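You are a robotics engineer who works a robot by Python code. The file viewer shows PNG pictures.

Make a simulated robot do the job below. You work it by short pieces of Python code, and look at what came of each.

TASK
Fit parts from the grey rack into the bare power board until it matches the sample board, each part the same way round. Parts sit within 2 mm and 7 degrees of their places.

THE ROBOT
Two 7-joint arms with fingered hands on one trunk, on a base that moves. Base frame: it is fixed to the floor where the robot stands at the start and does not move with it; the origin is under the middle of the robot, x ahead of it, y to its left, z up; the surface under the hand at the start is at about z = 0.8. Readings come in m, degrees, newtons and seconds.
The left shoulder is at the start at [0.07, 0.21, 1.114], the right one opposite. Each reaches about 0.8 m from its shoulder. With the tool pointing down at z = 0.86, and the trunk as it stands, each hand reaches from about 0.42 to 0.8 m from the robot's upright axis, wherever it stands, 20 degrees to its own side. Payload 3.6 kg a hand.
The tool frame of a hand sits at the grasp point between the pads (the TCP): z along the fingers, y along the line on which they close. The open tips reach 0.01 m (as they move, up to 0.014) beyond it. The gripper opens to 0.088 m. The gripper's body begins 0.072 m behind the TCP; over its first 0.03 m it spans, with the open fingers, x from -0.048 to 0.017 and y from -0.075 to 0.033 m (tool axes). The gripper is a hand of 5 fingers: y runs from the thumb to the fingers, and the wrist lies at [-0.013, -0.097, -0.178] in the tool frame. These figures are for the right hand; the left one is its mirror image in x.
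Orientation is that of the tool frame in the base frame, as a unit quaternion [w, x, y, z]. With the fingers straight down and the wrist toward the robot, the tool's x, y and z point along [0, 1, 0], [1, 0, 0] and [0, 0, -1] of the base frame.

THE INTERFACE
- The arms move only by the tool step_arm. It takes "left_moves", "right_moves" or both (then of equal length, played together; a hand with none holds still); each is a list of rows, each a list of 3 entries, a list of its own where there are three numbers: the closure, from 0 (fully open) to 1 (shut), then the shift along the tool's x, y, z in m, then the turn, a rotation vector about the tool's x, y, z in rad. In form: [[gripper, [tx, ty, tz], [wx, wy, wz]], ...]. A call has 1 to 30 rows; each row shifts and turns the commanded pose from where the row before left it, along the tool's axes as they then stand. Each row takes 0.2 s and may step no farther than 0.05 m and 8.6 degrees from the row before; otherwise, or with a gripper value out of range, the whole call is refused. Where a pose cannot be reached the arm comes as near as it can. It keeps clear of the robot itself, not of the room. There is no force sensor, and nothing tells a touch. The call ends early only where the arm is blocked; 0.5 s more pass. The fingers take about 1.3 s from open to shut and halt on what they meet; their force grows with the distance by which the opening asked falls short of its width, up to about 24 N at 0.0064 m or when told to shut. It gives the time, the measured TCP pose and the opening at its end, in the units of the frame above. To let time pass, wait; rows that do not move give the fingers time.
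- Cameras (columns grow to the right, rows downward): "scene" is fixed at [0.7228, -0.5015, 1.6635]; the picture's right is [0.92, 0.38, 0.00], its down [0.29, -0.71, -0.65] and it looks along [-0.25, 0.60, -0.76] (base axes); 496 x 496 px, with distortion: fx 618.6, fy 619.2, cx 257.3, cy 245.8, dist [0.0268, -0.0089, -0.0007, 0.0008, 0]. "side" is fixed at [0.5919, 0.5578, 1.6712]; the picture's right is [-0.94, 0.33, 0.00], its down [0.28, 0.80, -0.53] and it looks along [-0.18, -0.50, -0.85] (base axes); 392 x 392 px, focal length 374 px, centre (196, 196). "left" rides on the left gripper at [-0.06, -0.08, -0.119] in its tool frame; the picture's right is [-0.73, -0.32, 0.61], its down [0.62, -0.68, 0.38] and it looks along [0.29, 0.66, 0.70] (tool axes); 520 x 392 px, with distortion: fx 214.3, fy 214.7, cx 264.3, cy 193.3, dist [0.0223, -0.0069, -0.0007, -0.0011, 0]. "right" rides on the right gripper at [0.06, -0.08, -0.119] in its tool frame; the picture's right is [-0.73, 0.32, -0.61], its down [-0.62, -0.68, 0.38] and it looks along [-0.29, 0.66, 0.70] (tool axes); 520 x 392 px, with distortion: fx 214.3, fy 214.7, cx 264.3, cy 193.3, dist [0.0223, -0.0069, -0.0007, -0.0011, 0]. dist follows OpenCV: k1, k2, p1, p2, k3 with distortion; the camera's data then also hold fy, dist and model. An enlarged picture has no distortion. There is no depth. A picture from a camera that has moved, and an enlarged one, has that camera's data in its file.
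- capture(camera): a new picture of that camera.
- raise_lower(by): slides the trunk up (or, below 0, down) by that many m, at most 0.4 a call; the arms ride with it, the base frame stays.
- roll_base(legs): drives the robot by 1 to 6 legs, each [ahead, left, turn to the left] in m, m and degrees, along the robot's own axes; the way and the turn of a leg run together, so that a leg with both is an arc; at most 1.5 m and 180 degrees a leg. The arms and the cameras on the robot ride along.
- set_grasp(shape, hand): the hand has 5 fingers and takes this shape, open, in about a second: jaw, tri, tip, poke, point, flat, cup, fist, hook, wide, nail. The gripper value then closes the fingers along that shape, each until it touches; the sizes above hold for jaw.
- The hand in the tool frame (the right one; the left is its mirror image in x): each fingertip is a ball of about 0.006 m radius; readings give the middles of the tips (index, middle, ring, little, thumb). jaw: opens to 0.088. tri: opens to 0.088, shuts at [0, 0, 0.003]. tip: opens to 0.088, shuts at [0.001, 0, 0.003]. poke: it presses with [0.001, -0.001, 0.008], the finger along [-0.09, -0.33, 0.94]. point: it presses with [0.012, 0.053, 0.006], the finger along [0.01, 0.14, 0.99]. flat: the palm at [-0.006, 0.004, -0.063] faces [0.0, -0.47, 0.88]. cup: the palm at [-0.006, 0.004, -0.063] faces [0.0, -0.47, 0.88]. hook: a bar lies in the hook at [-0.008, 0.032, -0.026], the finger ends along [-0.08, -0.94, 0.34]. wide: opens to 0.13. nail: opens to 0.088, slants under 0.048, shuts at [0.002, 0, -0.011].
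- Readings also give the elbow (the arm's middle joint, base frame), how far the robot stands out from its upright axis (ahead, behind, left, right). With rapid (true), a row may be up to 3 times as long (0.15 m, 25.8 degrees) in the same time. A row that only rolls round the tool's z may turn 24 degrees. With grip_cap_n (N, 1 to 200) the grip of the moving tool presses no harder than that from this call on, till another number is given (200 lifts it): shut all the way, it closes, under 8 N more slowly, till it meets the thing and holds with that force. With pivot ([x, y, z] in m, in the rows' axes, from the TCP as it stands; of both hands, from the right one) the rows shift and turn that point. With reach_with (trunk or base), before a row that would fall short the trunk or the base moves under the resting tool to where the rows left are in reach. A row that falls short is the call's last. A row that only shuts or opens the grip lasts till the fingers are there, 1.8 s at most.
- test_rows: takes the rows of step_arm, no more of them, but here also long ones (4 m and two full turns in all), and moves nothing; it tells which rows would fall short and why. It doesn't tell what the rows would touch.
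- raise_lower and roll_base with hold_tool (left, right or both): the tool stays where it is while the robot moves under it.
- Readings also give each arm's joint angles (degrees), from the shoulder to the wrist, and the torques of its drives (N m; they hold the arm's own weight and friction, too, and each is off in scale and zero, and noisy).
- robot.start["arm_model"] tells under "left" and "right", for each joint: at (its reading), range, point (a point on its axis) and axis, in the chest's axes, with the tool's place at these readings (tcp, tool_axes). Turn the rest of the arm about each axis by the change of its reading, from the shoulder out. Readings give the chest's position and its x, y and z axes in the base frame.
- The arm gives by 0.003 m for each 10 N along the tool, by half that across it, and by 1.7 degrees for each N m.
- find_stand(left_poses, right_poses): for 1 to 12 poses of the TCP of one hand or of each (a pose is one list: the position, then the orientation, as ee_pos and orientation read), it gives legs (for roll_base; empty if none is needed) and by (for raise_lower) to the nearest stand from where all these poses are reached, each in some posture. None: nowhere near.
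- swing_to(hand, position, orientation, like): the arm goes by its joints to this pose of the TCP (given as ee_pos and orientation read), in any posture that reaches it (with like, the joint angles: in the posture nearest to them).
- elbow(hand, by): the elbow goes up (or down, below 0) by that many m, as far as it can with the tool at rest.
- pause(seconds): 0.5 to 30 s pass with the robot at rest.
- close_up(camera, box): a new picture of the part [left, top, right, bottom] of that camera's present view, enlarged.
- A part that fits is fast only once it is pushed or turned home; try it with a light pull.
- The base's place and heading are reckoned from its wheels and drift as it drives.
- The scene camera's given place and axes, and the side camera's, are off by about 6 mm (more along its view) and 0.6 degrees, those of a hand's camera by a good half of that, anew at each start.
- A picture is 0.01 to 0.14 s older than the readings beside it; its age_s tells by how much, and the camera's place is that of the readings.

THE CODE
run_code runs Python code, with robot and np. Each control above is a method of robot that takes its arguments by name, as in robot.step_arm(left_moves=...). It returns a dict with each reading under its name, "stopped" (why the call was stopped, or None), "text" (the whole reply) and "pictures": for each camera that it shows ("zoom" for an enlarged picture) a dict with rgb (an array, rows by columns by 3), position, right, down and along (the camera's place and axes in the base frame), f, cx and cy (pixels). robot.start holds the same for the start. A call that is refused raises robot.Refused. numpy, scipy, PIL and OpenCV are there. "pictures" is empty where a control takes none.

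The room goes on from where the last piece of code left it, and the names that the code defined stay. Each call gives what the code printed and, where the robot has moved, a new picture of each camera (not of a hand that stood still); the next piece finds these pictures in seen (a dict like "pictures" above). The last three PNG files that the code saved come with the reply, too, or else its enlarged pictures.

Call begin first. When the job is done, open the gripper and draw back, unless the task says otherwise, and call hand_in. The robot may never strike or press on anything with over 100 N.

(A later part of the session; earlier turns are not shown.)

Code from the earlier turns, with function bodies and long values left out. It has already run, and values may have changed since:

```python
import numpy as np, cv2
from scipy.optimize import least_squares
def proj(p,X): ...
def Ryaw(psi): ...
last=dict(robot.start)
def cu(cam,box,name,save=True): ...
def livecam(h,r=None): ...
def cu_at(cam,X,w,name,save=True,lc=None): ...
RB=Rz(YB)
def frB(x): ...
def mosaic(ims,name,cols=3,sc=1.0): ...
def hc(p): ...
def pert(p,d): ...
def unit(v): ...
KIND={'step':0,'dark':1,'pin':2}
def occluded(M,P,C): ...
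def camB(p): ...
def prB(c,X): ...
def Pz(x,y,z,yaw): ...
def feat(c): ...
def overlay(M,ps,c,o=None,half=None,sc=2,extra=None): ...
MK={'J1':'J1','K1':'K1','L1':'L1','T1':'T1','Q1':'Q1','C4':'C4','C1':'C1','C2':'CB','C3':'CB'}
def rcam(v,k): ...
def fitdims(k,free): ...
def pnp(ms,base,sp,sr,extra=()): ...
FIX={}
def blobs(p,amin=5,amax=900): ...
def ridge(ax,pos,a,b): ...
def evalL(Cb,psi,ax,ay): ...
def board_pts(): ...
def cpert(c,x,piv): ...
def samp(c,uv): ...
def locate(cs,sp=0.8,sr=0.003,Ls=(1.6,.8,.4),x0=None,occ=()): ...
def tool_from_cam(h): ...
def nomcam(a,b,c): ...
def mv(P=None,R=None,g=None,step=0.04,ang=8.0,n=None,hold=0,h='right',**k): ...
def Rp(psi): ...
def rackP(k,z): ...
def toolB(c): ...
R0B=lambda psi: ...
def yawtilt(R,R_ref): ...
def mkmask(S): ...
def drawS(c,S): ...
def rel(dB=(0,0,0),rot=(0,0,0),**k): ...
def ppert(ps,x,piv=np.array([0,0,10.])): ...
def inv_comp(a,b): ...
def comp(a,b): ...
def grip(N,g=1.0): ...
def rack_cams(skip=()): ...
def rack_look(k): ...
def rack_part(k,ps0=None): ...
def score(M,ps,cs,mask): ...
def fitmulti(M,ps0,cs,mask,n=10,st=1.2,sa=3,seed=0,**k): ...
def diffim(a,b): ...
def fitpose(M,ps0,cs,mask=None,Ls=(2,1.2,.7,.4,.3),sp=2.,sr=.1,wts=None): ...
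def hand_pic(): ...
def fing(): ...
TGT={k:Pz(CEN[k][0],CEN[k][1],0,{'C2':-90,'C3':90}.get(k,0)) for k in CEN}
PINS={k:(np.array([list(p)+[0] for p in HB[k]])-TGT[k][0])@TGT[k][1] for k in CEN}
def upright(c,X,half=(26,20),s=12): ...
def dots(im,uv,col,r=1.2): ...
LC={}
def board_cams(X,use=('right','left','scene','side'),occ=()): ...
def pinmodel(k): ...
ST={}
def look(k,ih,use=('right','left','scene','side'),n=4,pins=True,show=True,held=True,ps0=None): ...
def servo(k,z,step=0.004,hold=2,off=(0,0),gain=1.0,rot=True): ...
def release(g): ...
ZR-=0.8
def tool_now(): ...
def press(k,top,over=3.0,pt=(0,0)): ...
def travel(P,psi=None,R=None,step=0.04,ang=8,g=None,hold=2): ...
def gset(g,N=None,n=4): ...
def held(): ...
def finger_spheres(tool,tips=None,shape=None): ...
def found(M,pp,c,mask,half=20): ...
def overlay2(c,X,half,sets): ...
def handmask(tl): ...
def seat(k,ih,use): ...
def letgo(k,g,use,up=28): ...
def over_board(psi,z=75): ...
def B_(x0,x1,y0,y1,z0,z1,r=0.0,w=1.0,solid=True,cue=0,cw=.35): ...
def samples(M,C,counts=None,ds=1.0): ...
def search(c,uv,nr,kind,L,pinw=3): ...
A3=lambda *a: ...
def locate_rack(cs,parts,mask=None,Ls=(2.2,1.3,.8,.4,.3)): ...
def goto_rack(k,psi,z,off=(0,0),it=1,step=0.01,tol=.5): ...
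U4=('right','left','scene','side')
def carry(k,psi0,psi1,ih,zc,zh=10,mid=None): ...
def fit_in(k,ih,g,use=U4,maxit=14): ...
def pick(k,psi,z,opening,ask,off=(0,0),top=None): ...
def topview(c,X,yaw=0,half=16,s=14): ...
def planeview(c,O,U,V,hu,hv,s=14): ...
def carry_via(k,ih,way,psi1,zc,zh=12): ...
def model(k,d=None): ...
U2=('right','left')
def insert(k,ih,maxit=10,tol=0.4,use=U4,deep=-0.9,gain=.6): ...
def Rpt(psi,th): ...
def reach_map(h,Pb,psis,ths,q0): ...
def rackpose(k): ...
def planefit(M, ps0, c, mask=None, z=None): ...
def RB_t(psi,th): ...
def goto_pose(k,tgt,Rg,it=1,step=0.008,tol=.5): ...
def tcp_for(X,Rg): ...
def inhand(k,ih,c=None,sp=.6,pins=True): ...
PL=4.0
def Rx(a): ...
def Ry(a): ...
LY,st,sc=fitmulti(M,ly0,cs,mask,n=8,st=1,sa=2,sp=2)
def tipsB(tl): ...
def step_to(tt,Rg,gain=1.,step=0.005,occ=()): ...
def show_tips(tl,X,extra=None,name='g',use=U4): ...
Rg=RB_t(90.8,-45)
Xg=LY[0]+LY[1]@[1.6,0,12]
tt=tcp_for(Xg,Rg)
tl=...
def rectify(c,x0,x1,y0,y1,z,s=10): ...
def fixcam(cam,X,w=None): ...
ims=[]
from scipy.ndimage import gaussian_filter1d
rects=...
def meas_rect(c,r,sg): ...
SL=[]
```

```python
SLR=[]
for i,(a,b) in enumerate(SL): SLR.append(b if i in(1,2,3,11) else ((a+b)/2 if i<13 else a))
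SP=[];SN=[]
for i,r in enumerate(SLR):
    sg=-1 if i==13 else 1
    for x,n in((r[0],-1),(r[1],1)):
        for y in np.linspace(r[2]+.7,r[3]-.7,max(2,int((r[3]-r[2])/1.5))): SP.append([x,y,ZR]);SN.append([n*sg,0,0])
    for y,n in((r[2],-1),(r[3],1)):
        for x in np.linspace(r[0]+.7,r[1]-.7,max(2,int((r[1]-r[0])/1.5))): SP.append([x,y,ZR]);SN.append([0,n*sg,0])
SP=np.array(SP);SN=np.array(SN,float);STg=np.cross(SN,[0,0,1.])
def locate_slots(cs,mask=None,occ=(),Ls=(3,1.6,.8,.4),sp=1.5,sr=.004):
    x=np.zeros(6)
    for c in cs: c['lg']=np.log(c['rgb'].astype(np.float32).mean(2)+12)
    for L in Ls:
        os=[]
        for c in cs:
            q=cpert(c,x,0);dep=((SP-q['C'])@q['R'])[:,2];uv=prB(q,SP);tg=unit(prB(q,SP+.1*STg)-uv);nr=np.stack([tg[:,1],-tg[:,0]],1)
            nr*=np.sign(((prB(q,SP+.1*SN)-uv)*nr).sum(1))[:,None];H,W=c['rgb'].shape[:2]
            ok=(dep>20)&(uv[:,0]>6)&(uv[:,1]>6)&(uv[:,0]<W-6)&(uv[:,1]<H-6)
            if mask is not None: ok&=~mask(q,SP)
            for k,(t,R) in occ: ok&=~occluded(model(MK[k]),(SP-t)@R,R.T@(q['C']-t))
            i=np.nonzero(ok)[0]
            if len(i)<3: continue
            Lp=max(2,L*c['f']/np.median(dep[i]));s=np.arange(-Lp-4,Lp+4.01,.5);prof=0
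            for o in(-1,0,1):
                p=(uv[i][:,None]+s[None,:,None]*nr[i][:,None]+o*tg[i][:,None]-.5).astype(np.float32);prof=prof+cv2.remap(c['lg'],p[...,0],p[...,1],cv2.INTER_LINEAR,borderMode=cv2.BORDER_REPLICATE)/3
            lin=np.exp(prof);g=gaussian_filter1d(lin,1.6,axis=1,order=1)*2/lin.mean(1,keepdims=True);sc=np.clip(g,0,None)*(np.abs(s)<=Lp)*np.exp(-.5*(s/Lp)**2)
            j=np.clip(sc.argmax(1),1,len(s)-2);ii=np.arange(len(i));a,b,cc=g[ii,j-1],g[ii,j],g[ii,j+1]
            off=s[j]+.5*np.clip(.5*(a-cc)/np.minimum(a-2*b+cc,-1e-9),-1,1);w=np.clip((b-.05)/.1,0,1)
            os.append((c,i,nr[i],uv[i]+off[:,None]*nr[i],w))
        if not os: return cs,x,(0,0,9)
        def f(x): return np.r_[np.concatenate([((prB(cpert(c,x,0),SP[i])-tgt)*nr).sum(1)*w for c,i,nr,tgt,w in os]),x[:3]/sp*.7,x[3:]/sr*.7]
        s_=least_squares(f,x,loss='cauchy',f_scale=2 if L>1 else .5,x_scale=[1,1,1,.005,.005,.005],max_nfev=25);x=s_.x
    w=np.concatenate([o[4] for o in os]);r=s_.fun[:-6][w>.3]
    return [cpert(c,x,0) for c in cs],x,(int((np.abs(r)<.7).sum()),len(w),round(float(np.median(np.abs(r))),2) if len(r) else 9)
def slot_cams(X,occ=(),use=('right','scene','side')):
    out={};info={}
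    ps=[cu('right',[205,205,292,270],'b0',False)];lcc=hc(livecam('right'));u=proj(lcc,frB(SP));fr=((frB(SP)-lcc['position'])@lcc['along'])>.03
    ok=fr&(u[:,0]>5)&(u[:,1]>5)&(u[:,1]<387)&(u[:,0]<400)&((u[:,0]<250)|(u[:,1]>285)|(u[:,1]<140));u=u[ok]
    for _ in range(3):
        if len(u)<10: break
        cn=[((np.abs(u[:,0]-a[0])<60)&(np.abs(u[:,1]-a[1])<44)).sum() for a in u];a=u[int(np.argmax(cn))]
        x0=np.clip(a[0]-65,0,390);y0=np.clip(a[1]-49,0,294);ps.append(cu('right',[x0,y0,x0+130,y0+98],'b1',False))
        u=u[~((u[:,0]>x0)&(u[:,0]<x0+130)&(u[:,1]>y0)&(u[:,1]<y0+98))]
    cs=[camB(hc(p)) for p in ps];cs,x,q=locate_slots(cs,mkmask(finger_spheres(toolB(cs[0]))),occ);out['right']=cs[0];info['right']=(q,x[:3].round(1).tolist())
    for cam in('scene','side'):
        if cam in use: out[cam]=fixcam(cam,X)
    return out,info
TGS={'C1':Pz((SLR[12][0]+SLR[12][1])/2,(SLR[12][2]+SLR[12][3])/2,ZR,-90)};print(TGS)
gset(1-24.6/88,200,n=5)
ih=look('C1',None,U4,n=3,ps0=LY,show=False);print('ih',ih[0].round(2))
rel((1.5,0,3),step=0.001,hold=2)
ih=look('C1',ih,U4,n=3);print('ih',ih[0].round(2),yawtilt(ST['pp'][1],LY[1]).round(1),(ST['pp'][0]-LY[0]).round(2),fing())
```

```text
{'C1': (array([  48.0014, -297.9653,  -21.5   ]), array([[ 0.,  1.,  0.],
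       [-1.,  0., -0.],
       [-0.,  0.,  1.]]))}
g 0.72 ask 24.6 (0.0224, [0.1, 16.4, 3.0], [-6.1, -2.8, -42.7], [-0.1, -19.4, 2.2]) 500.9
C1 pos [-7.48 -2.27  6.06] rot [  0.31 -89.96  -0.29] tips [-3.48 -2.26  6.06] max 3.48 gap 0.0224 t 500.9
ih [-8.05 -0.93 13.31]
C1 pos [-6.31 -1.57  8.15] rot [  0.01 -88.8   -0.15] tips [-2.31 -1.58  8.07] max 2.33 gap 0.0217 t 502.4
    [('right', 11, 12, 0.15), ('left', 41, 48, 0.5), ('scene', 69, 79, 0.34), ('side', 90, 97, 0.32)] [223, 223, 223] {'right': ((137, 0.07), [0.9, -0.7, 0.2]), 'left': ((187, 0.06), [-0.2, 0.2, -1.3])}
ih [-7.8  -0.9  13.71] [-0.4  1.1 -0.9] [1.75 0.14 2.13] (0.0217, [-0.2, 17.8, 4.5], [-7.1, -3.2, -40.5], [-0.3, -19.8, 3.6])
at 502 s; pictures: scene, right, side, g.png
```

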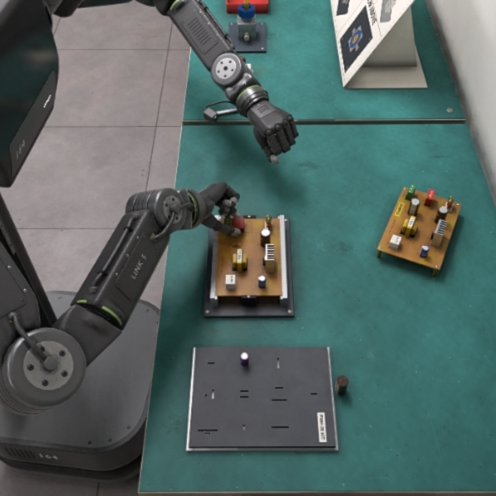

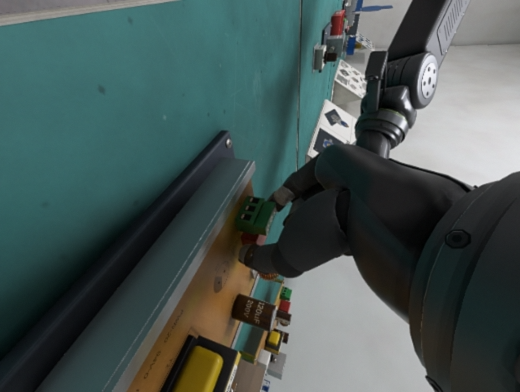

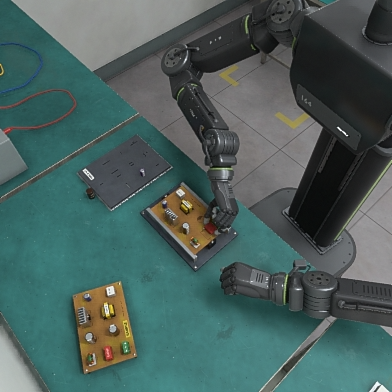

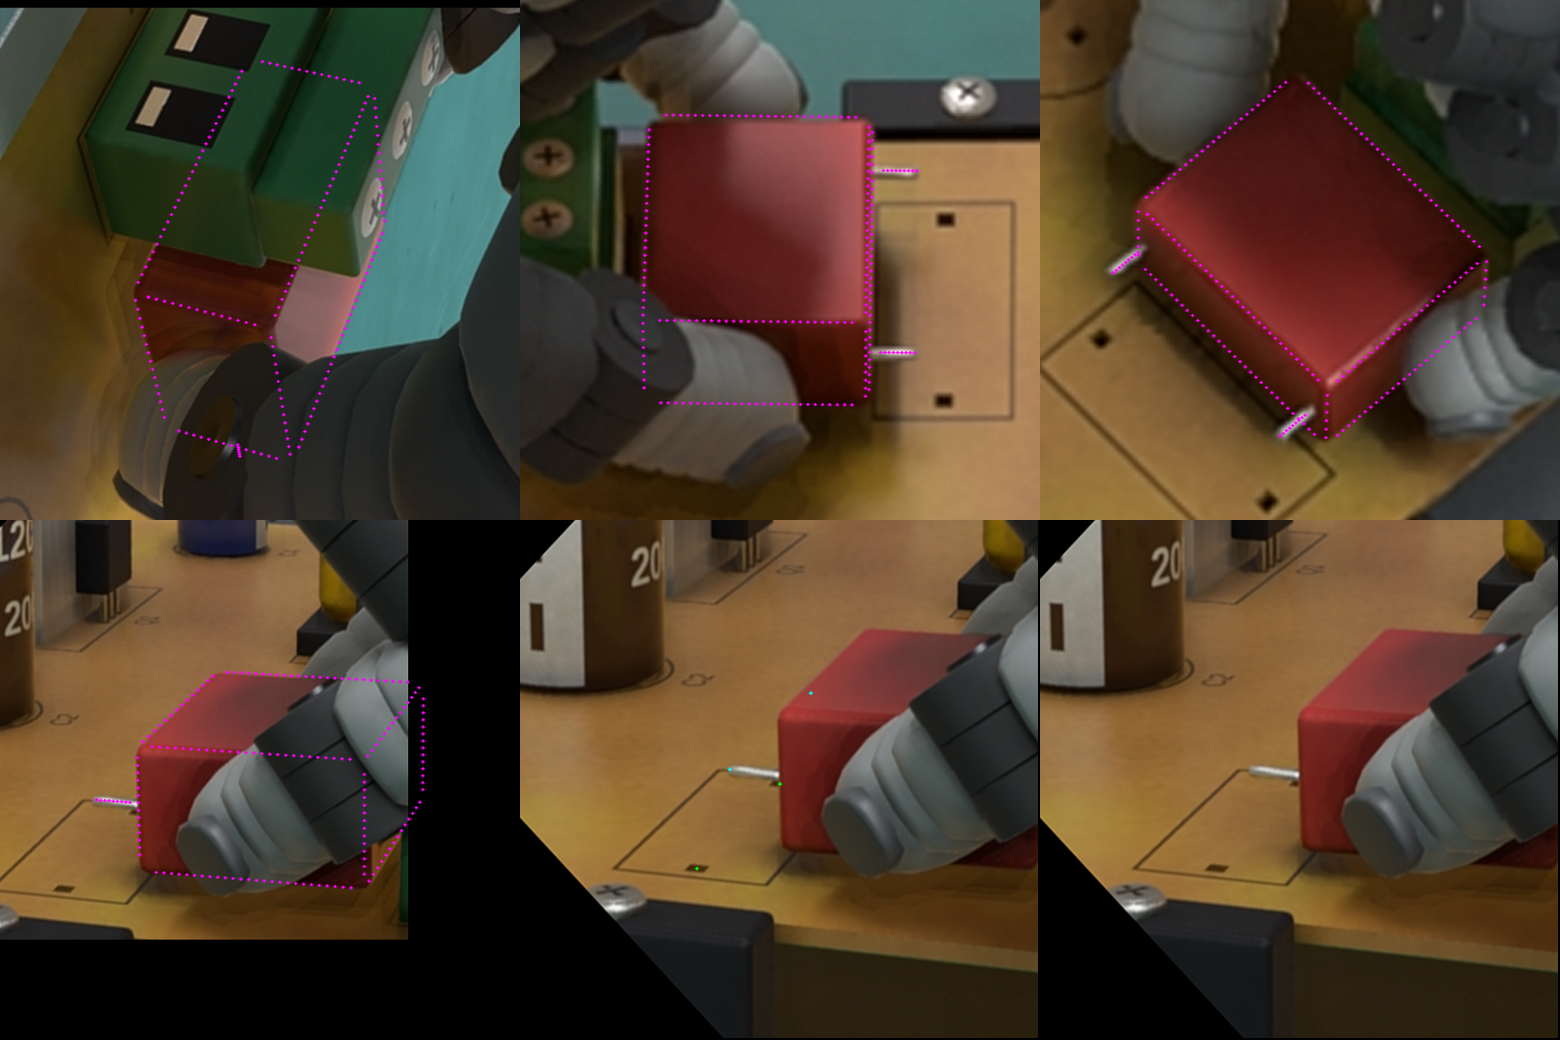

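```python
rel((3,0,6),step=0.003);rel((2,0,52),step=0.008);held();print(fing())
ih0=ih
Rf=TGS['C1'][1]@ih[1].T;tf=TGS['C1'][0]-Rf@ih[0];print(yawtilt(Rf,RB_t(0,45)).round(1),tf.round(1))
for (x,y,z,psi,th) in[(-5,-70,70,55,-25),(20,-190,62,20,0)]:
    travel(frB([x,y,z]),R=Rpt(psi,th),step=0.013,ang=4.5,hold=0);held()
travel(frB(tf+[0,0,40]),R=RB@Rf,step=0.012,ang=4.5,hold=0);held()
rel((0,0,-24),step=0.006,hold=2);print(fing())
def lookS(k,ih,n=3,pins=True,show=True,ps0=None,use=('right','scene','side')):
    tl0=toolB(camB(hc(livecam('right'))));g0=comp(tl0,ih) if ps0 is None else ps0
    C,info=slot_cams(g0[0]+g0[1]@[0,0,8],occ=[(k,g0)],use=use);tl=toolB(C['right'])
    M=model(MK[k])+(pinmodel(k) if pins else []);cs=list(C.values());mask=handmask(tl);T=TGS[k]
    pp,st,sc=fitmulti(M,comp(tl,ih) if ps0 is None else ps0,cs,mask,n=n,st=.7,sa=2,sp=2)
    tips=(PINS[k]+[0,0,-PL])@pp[1].T+pp[0];hl=PINS[k]@T[1].T+T[0]
    print(k,'pos',(pp[0]-T[0]).round(2),'rot',yawtilt(pp[1],T[1]).round(2),'tips',(tips-hl).round(2).tolist(),'gap',last['right_finger_gap'],'t',last['time']);print('   ',st,sc,info)
    if show:
        ims=[]
        for c in cs:
            c2=dict(c);im=c['rgb'].copy();dots(im,prB(c,SP),(0,255,0));c2['rgb']=im;ims.append(overlay(M,pp,c2,half=26))
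        mosaic(ims,'g',3)
    ST.update(pp=pp,tl=tl,ih=inv_comp(tl,pp),tips=tips,hl=hl,C=C,k=k,T=T)
    return ST['ih']
ih=lookS('C1',ih,n=6);print(ih[0].round(2),yawtilt(ih[1],ih0[1]).round(1))
```

```text
(0.021, [-0.1, 17.2, 4.0], [-7.1, -3.2, -40.5], [-0.3, -19.8, 3.6])
[-0.6 -0.8 -0.2] [  48.7 -302.    -6.2]
(0.021, [-0.1, 17.2, 4.0], [-7.1, -3.2, -40.5], [-0.3, -19.8, 3.6])
C1 pos [-0.54 -0.75 14.33] rot [-0.66 -1.69  1.37] tips [[-0.43, -0.52, 10.67], [-0.41, -1.06, 10.0]] gap 0.021 t 515.1
    [('right', 53, 54, 0.25), ('scene', 19, 52, 1.53), ('side', 86, 86, 0.22)] [162, 162, 162, 162, 162, 162] {'right': ((260, 277, 0.15), [0.0, -0.1, 0.1])}
[-7.98 -0.82 13.49] [-0.1 -0.8 -2. ]
at 515 s; pictures: scene, right, side, g.png
```

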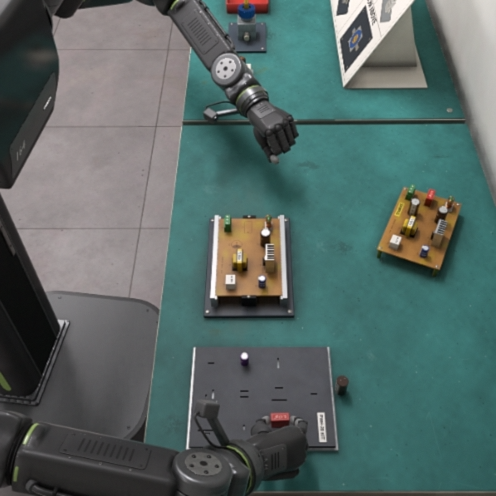

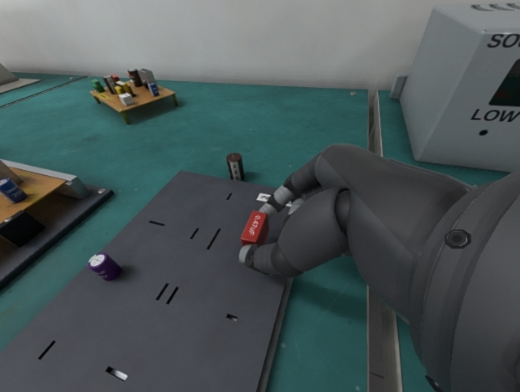

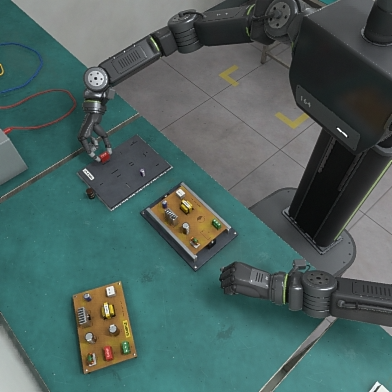

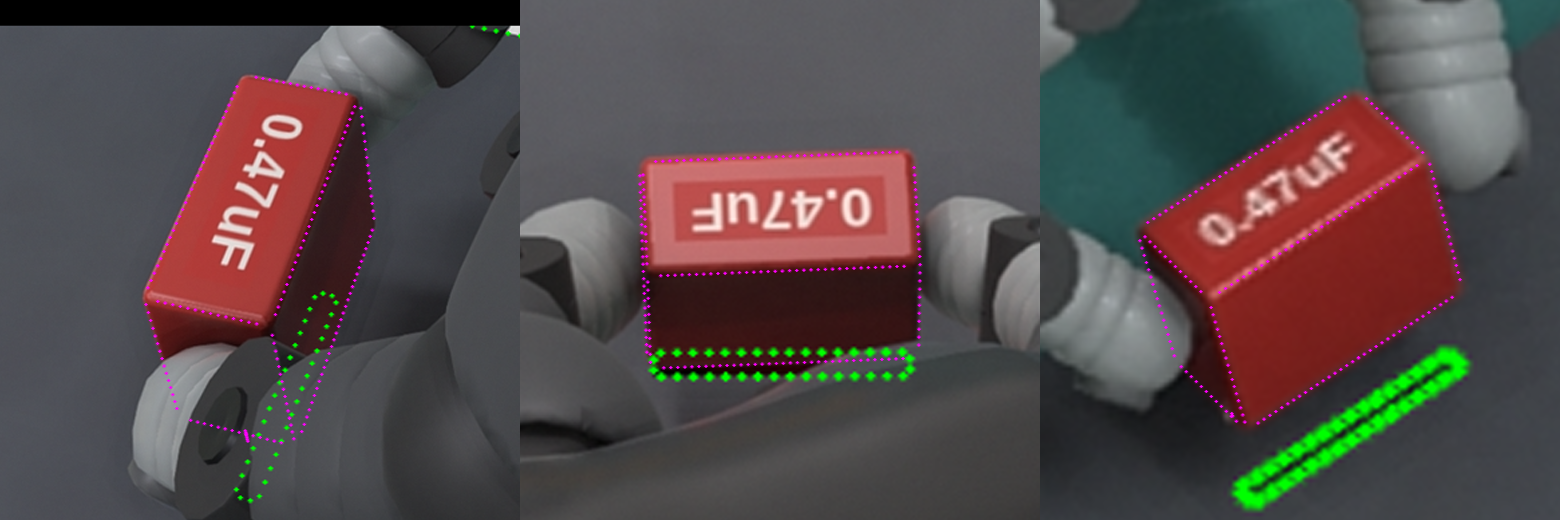

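```python
def servoT(z,step=0.004,hold=2,off=(0,0),gain=1.):
    T=ST['T'];ih=ST['ih'];Rt_=T[1]@ih[1].T;tt=T[0]+[off[0],off[1],z]-Rt_@ih[0];tl=ST['tl']
    print('servo',(tt-tl[0]).round(2),yawtilt(Rt_,tl[1]).round(1))
    return rel((tt-tl[0])*[gain,gain,1],yawtilt(Rt_,tl[1]),step=step,ang=3,hold=hold)
servoT(PL+2.5);ih=lookS('C1',ih,show=False)
for i in range(4):
    d=ST['tips']-ST['hl'];m=d.mean(0);zl=d[:,2].min()
    if np.abs(d[:,:2]).max()<.45 and zl<1.3: break
    rel((-m[0]*.6,-m[1]*.6,min(0,0.7-zl)),n=1,hold=1);ih=lookS('C1',ih,show=False)
ih=lookS('C1',ih)
```

```text
servo [ 0.9   0.56 -7.9 ] [ 0.7  1.7 -1.4]
C1 pos [0.66 0.37 5.59] rot [ 0.16 -0.23 -0.15] tips [[0.68, 0.36, 1.64], [0.68, 0.42, 1.55]] gap 0.021 t 516.1
    [('right', 52, 54, 0.26), ('scene', 37, 71, 0.86), ('side', 52, 84, 0.52)] [144, 144, 144] {'right': ((221, 241, 0.17), [0.7, 0.2, 0.1])}
C1 pos [ 0.47 -0.13  4.87] rot [ 0.11 -0.18 -0.14] tips [[0.48, -0.15, 0.9], [0.48, -0.1, 0.83]] gap 0.021 t 516.7
    [('right', 52, 54, 0.25), ('scene', 26, 71, 1.15), ('side', 53, 86, 0.46)] [142, 142, 142] {'right': ((215, 235, 0.17), [-0.9, 0.2, -0.5])}
C1 pos [ 0.25 -0.29  4.74] rot [-0.12  0.31  0.02] tips [[0.23, -0.3, 0.68], [0.23, -0.3, 0.8]] gap 0.021 t 517.1
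    [('right', 53, 54, 0.29), ('scene', 22, 71, 1.14), ('side', 58, 86, 0.45)] [145, 145, 145] {'right': ((214, 234, 0.18), [-0.9, 0.2, -0.6])}
C1 pos [ 0.28 -0.26  4.75] rot [ 0.    0.23 -0.04] tips [[0.27, -0.27, 0.7], [0.27, -0.25, 0.79]] gap 0.021 t 517.1
    [('right', 52, 52, 0.26), ('scene', 21, 70, 1.11), ('side', 58, 86, 0.43)] [145, 145, 145] {'right': ((214, 234, 0.18), [-0.9, 0.2, -0.6])}
at 517 s; pictures: scene, right, side, g.png
```

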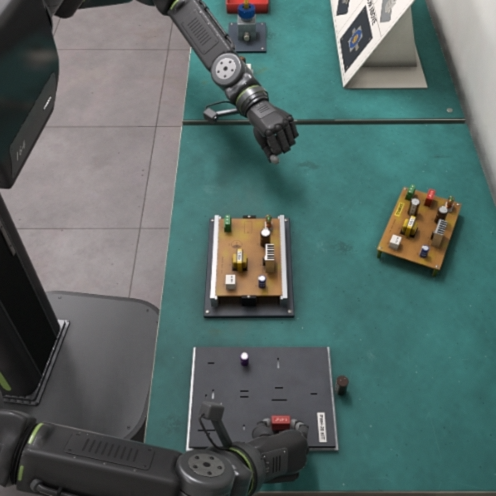

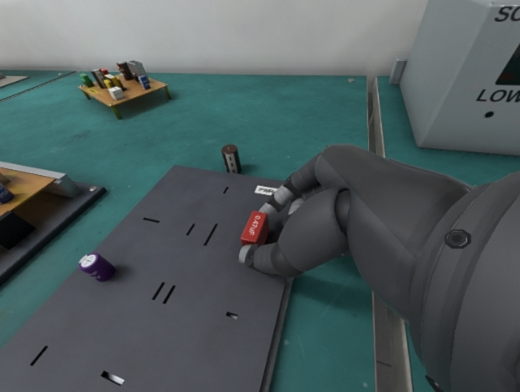

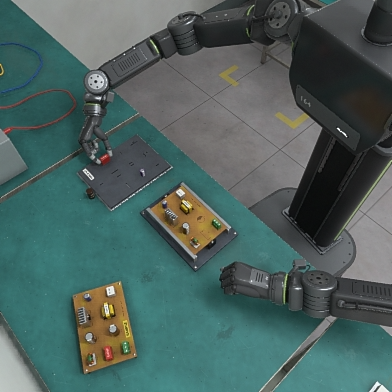

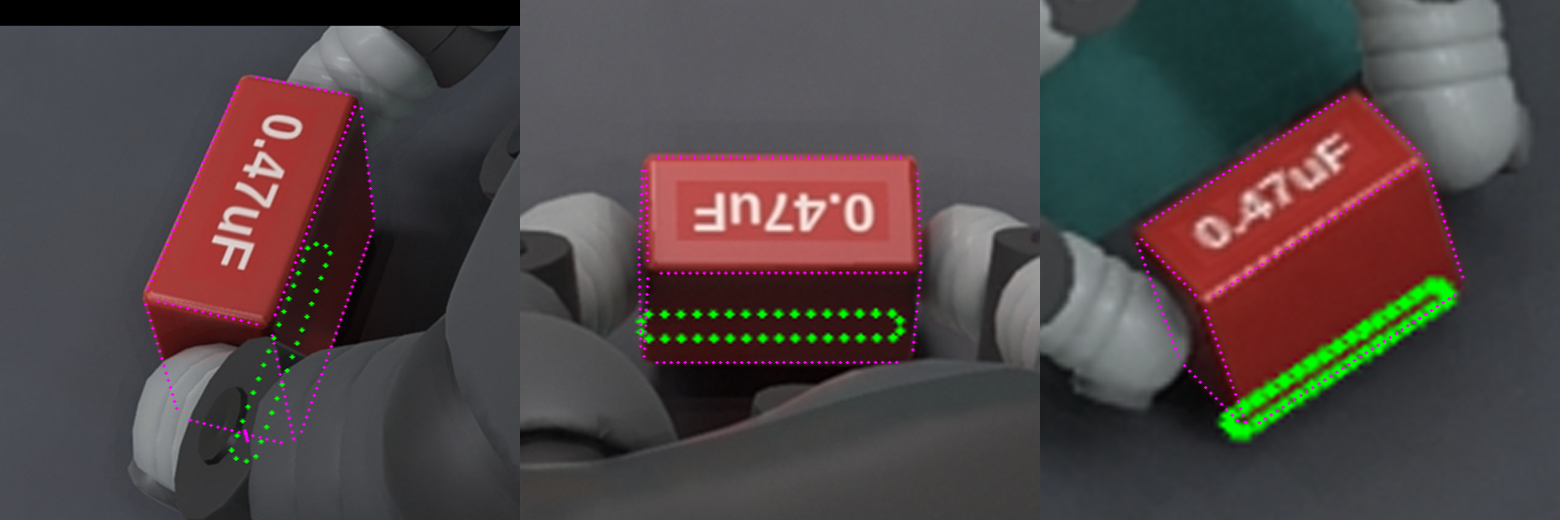

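```python
rel((-.1,0.05,-1.9),n=2,hold=1);ih=lookS('C1',ih,show=False)
for i in range(3):
    z=ST['pp'][0][2]-ZR;m=ST['pp'][0]-TGS['C1'][0]
    if z>3.5 or z<0.35 or np.abs(m[:2]).max()>1.0: break
    rel((-m[0]*.4,-m[1]*.4,-min(z+.1,2)),n=2,hold=1);ih=lookS('C1',ih,show=False,pins=False)
ih=lookS('C1',ih,pins=False)
```

```text
C1 pos [-0.62 -0.27  3.42] rot [-0.22  0.18 -0.04] tips [[-0.63, -0.3, -0.61], [-0.63, -0.28, -0.54]] gap 0.021 t 517.9
    [('right', 52, 54, 0.31), ('scene', 54, 68, 0.65), ('side', 68, 87, 0.47)] [161, 161, 161] {'right': ((211, 230, 0.17), [-0.6, -0.0, 1.4])}
C1 pos [-0.41  0.15  1.99] rot [-0.22  0.2  -0.01] tips [[-0.43, 0.14, -2.05], [-0.43, 0.14, -1.97]] gap 0.021 t 518.6
    [('right', 53, 54, 0.3), ('scene', 53, 67, 0.75), ('side', 71, 84, 0.33)] [164, 164, 164] {'right': ((212, 231, 0.17), [0.0, 1.0, -0.2])}
C1 pos [-0.52  0.66 -0.18] rot [ 0.59 -0.06  0.06] tips [[-0.52, 0.71, -4.17], [-0.52, 0.69, -4.2]] gap 0.021 t 519.4
    [('right', 52, 54, 0.33), ('scene', 58, 68, 0.79), ('side', 76, 86, 0.33)] [163, 163, 163] {'right': ((206, 225, 0.18), [0.4, 1.2, 1.1])}
C1 pos [-0.52  0.66 -0.18] rot [ 0.6  -0.09  0.06] tips [[-0.51, 0.72, -4.16], [-0.51, 0.69, -4.2]] gap 0.021 t 519.4
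    [('right', 52, 54, 0.33), ('scene', 60, 68, 0.75), ('side', 75, 86, 0.33)] [164, 164, 164] {'right': ((206, 225, 0.18), [0.4, 1.2, 1.1])}
at 519 s; pictures: scene, right, side, g.png
```

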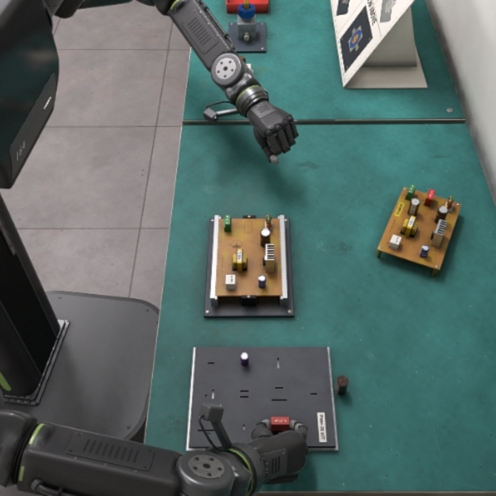

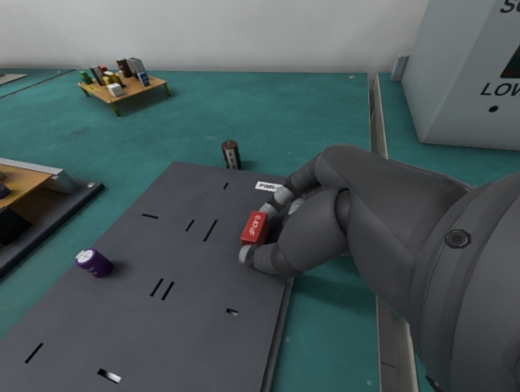

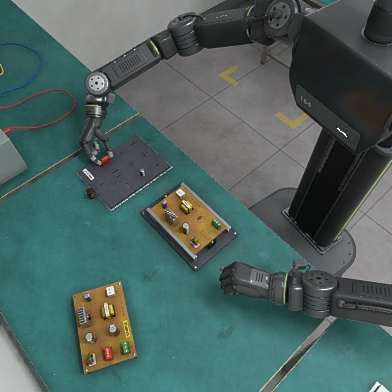

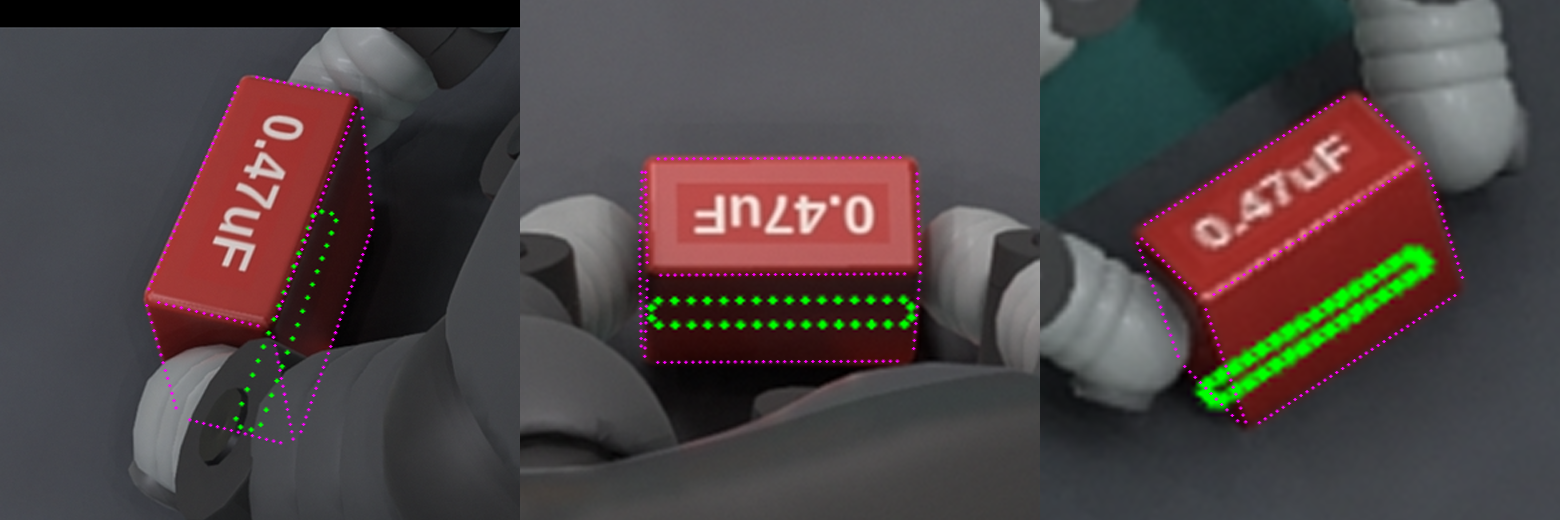

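```python
release(1-36/88)
lookS('C1',None,pins=False,ps0=ST['pp'],show=False);PC1=ST['pp'];tl=ST['tl']
yaw=yawtilt(PC1[1],TGS['C1'][1])[2];Rg=Ryaw(yaw);Xg=PC1[0]+[0,0,13.5];tt=tcp_for(Xg,Rg)
rel((0,0,3),n=1)
rel(tt+[0,0,5]-tl[0]-[0,0,3],yawtilt(Rg,tl[1]),ang=4,hold=2)
for i in range(4):
    lookS('C1',None,pins=False,ps0=PC1,show=False);tl=ST['tl'];PC1=ST['pp'];Xg=np.r_[PC1[0][:2],ZR+13.5];tt=tcp_for(Xg,Rg);e=tl[0]-tt;r=yawtilt(tl[1],Rg);print('err',e.round(2),r.round(1))
    if np.abs(e*[1,1,.6]).max()<.5: break
    rel(-e*(1 if i==0 else .75),-r*(np.abs(r)>.7),step=0.003,hold=2)
lookS('C1',None,pins=False,ps0=PC1);print(fing(),ST['tl'][0]-tt)
```

```text
(0.0332, [0.5, 23.9, 3.3], [-6.3, -3.2, -39.9], [0.2, -24.5, 2.7])
C1 pos [-0.42  0.53 -0.22] rot [ 0.7  -1.13  0.08] tips [[-0.34, 0.59, -3.99], [-0.34, 0.56, -4.44]] gap 0.0332 t 521.0
    [('right', 36, 57, 0.6), ('scene', 65, 82, 0.54), ('side', 78, 100, 0.4)] [166, 166, 166] {'right': ((201, 220, 0.18), [0.5, 1.1, 1.1])}
C1 pos [-0.67  0.39 -0.69] rot [ 0.14  0.5  -0.39] tips [[-0.7, 0.32, -4.78], [-0.7, 0.47, -4.59]] gap 0.0332 t 524.9
    [('right', 71, 71, 0.17), ('scene', 1, 1, 0.62), ('side', 96, 99, 0.56)] [156, 156, 152] {'right': ((138, 157, 0.31), [0.1, -1.1, -0.1])}
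err [ 1.33 -0.84  5.3 ] [0.3 0.1 0.1]
C1 pos [-0.7   0.39 -0.73] rot [ 0.37  1.02 -0.49] tips [[-0.77, 0.32, -4.94], [-0.77, 0.52, -4.53]] gap 0.0332 t 525.7
    [('right', 65, 66, 0.19), ('side', 87, 99, 0.65)] [139, 139, 136] {'right': ((142, 158, 0.28), [-0.3, -0.2, 0.6])}
err [0.31 0.18 0.3 ] [0.3 0.2 0.1]
C1 pos [-0.7   0.4  -0.72] rot [ 0.37  0.94 -0.46] tips [[-0.77, 0.34, -4.9], [-0.76, 0.52, -4.53]] gap 0.0332 t 525.7
    [('right', 65, 66, 0.2), ('side', 89, 99, 0.61)] [140, 140, 135] {'right': ((142, 158, 0.29), [-0.3, -0.2, 0.6])}
(0.0332, [0.5, 23.9, 3.3], [-6.3, -3.2, -39.9], [0.2, -24.5, 2.7]) [0.305  0.1811 0.3027]
at 526 s; pictures: scene, right, side, g.png
```

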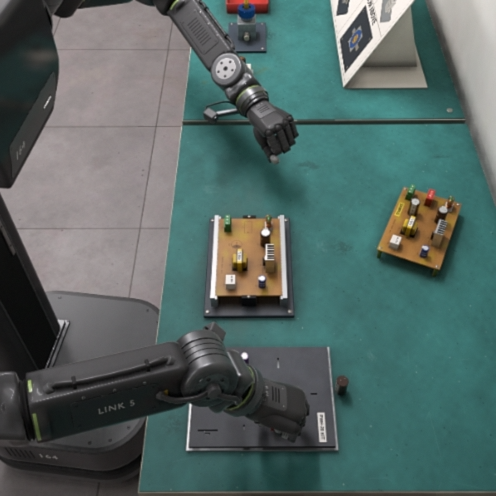

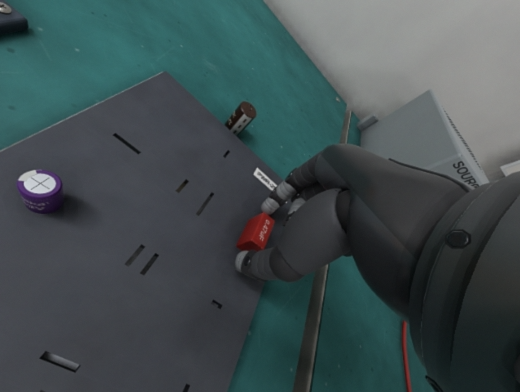

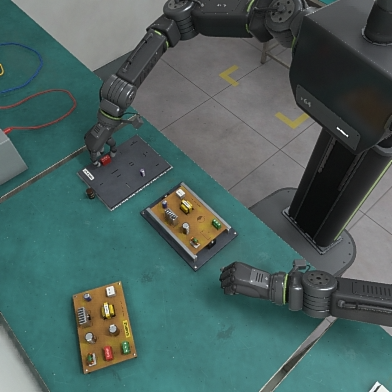

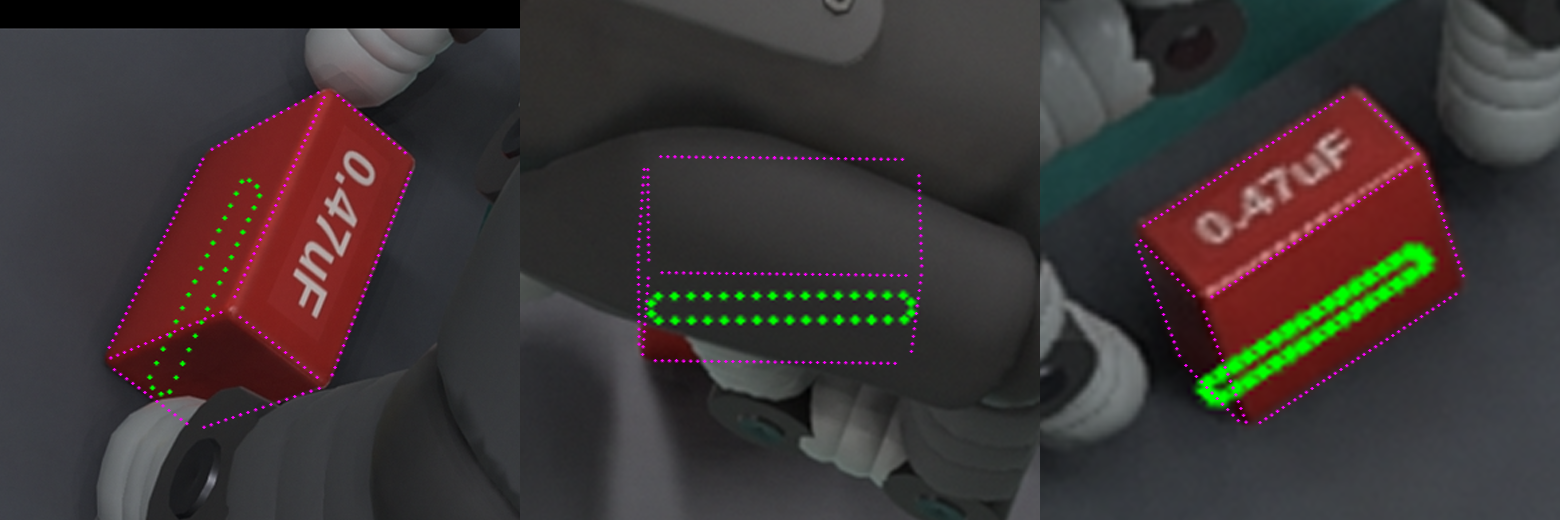

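```python
gset(1-24.6/88,200,n=5)
ih=lookS('C1',None,pins=False,ps0=PC1,show=False,use=('right','side'))
rel((0,0,5),step=0.0015,hold=1);held()
ih=lookS('C1',ih,show=False,use=('right','side'));print(ih[0].round(2),yawtilt(ih[1],(Ryaw(90).T@TGT['C1'][1])).round(1),fing())
assert ST['pp'][0][2]-ZR>2.5
rel((0,0,72),step=0.009);held()
Rf=TGT['C1'][1]@ih[1].T;tf=TGT['C1'][0]-Rf@ih[0];print(yawtilt(Rf,Ryaw(90)).round(1),tf.round(1))
travel(frB([20,-115,tf[2]+55]),45,step=0.013,ang=5,hold=0);held()
travel(frB(tf+[0,0,52]),R=RB@Rf,step=0.013,ang=5,hold=0);held()
rel((0,0,-38),step=0.006,hold=2);print(fing());held()
ST['cur']='C1';ih=look('C1',ih,U4,n=5);print(ih[0].round(2))
```

```text
g 0.72 ask 24.6 (0.0228, [-0.6, 17.9, 3.7], [-6.3, -3.5, -43.2], [0.7, -20.2, 3.0]) 527.8
C1 pos [-1.19  0.39 -0.15] rot [ 0.59  0.87 -1.3 ] tips [[-1.25, 0.18, -4.32], [-1.24, 0.69, -3.98]] gap 0.0228 t 527.8
    [('right', 51, 55, 0.08), ('side', 75, 87, 0.28)] [133, 133, 133] {'right': ((142, 157, 0.29), [-0.3, -0.2, 0.6])}
C1 pos [-1.26  0.55  3.54] rot [0.5  0.68 0.02] tips [[-1.31, 0.59, -0.59], [-1.3, 0.58, -0.32]] gap 0.0223 t 529.0
    [('right', 51, 55, 0.11), ('side', 81, 86, 0.24)] [132, 132, 132] {'right': ((138, 160, 0.29), [-1.2, -1.0, 0.5])}
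[-0.74 -1.18 17.62] [0.5 0.2 0.2] (0.0223, [-0.6, 17.9, 3.7], [-8.3, -3.8, -40.7], [0.7, -20.2, 3.0])
[ 0.5 -0.2  0.2] [-0.8 69.  17.6]
(0.0224, [-0.2, 17.0, 3.1], [-8.3, -3.8, -40.7], [0.7, -20.2, 3.0])
C1 pos [-0.    1.2  12.67] rot [1.63 0.71 0.51] tips [-0.05  1.31  8.68] max 1.32 gap 0.0224 t 540.9
    [('right', 53, 56, 0.21), ('left', 57, 63, 0.2), ('scene', 1, 5, 1.95), ('side', 4, 4, 0.08)] [120, 120, 120, 120, 120] {'right': ((241, 0.04), [0.6, 0.1, -0.5]), 'left': ((198, 0.08), [-0.0, -0.6, -0.9])}
[-0.67 -0.76 17.87]
at 541 s; pictures: scene, right, side, g.png
```

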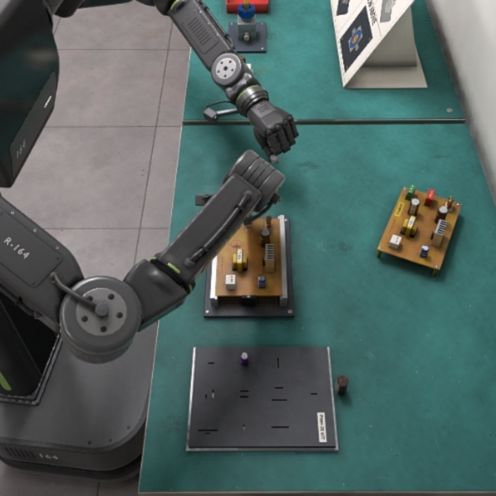

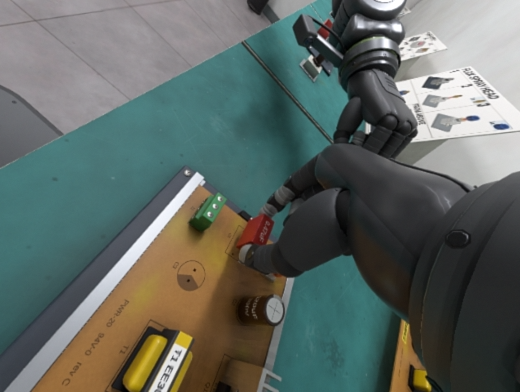

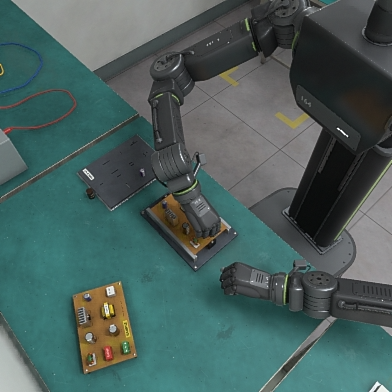

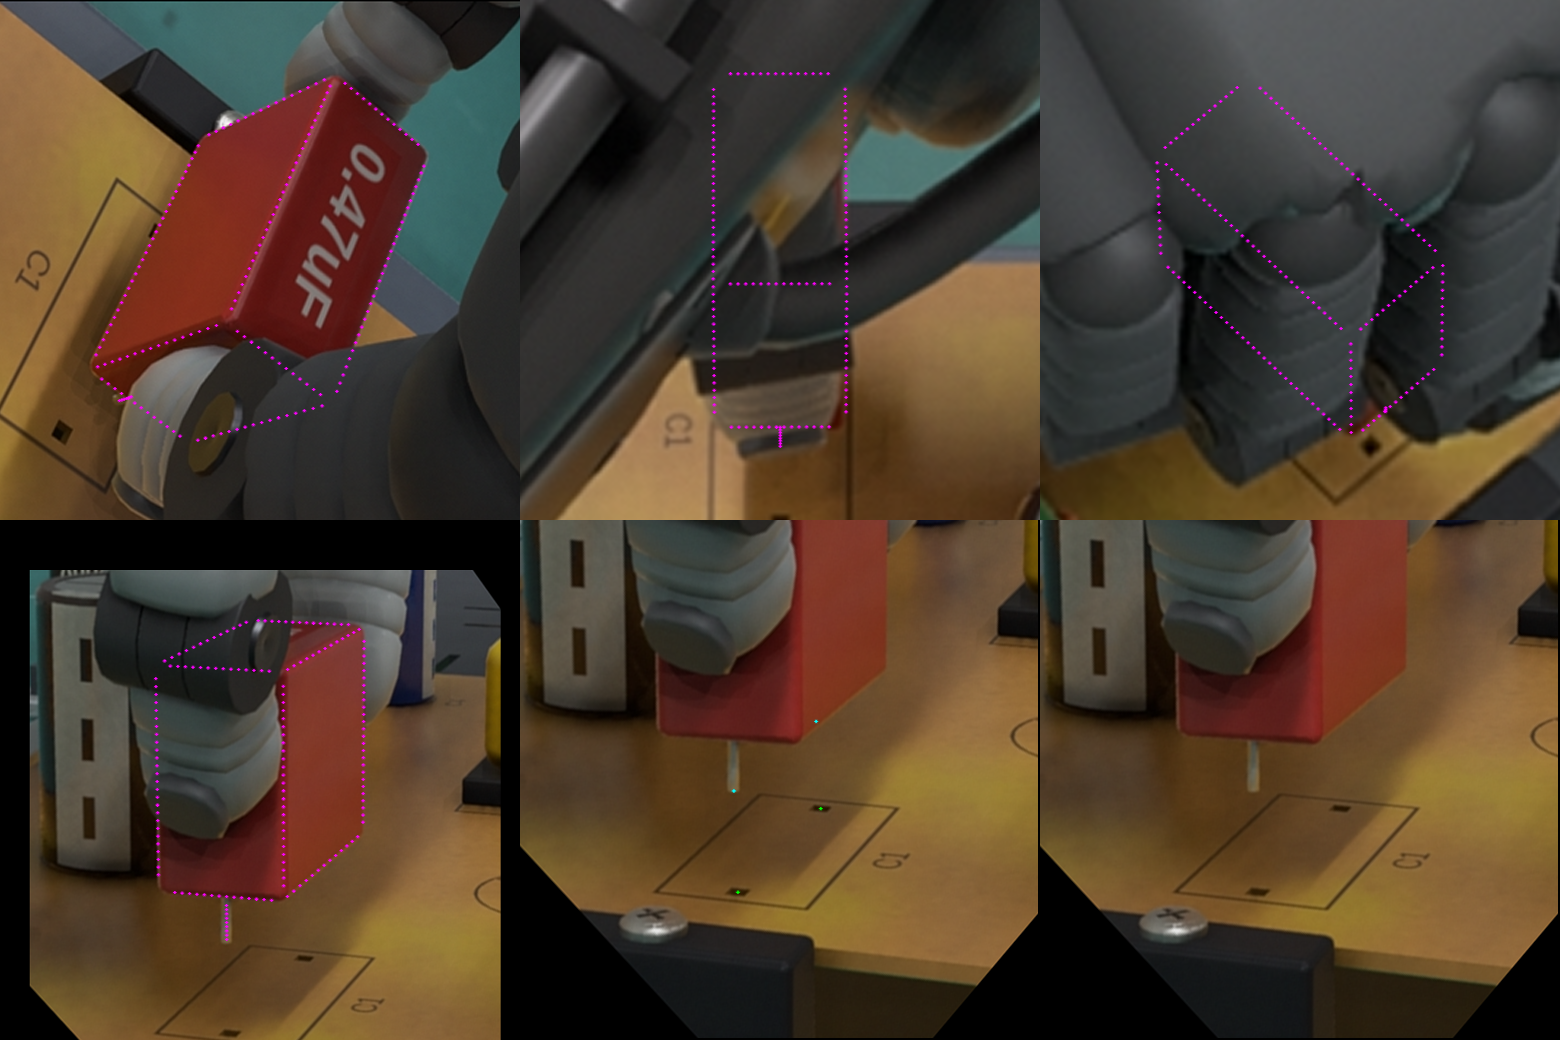

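```python
def fine(k,ih,lookf,maxit=12,tol=.38,gain=.6,mover=None):
    mover=mover or rel
    for it in range(maxit):
        d=ST['tips']-ST['hl'];m=d.mean(0);err=np.abs(d[:,:2]).max();rot=yawtilt(ST['pp'][1],TGT[k][1]);zl=d[:,2].min()
        if err>2.0 and zl<1.5: print('LATERAL ERROR, up');mover((0,0,3),n=1,hold=1);return lookf(ih),False
        if d[:,2].max()<-.9: print('entered, err',err.round(2));return ih,err<.8
        big=np.abs(rot[:2]).max()>2.5 or np.abs(d[:,:2]-m[:2]).max()>0.2
        if zl<0.12 and zl>-0.35 and (err>tol+.15): act='lift';mover((0,0,1.2),n=1,hold=1)
        elif zl>=0.12 and big:
            act='rot';T=TGT[k];i_=ST['ih'];Rt_=T[1]@i_[1].T;tt=T[0]+[0,0,PL+min(max(zl,1.2),2.5)]-Rt_@i_[0];mover(tt-ST['tl'][0],yawtilt(Rt_,ST['tl'][1]),step=.004,ang=3,hold=1)
        elif zl>=0.12 and (err>tol or zl>1.2): act='lat';mover((-m[0]*gain,-m[1]*gain,min(0,0.7-zl)),n=1,hold=1)
        else: act='down';mover((-m[0]*.5,-m[1]*.5,-max(zl,0)-0.9),n=1,hold=1)
        print(act,end=' ');ih=lookf(ih)
    return ih,False
servo('C1',PL+3.5);ih=look('C1',ih,U2,n=3,show=False)
ih,ok=fine('C1',ih,lambda i:look('C1',i,U2,n=2,show=False));print(ok)
ih=look('C1',ih,U2,n=3)
```

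```text
C1 pos [-0.27 -0.25  7.77] rot [ 0.05  0.18 -0.05] tips [-0.28 -0.25  3.77] max 0.29 gap 0.0224 t 541.8
lat C1 pos [-0.05 -0.35  5.31] rot [0.04 0.28 0.1 ] tips [-0.07 -0.35  1.31] max 0.35 gap 0.0224 t 542.4
lat C1 pos [0.03 0.11 4.54] rot [0.02 0.26 0.08] tips [0.02 0.11 0.54] max 0.11 gap 0.0224 t 542.9
down C1 pos [0.09 0.15 2.83] rot [-0.68  0.36  0.22] tips [ 0.07  0.1  -1.17] max 0.11 gap 0.0224 t 543.6
entered, err 0.11
True
C1 pos [0.09 0.15 2.83] rot [-0.69  0.38  0.23] tips [ 0.06  0.1  -1.17] max 0.11 gap 0.0224 t 543.6
    [('right', 42, 55, 0.53), ('left', 58, 64, 0.41)] [96, 96, 96] {'right': ((211, 0.03), [0.9, 0.8, -0.2]), 'left': ((148, 0.07), [-0.0, -0.6, -0.8])}
at 544 s; pictures: scene, right, side, g.png
```

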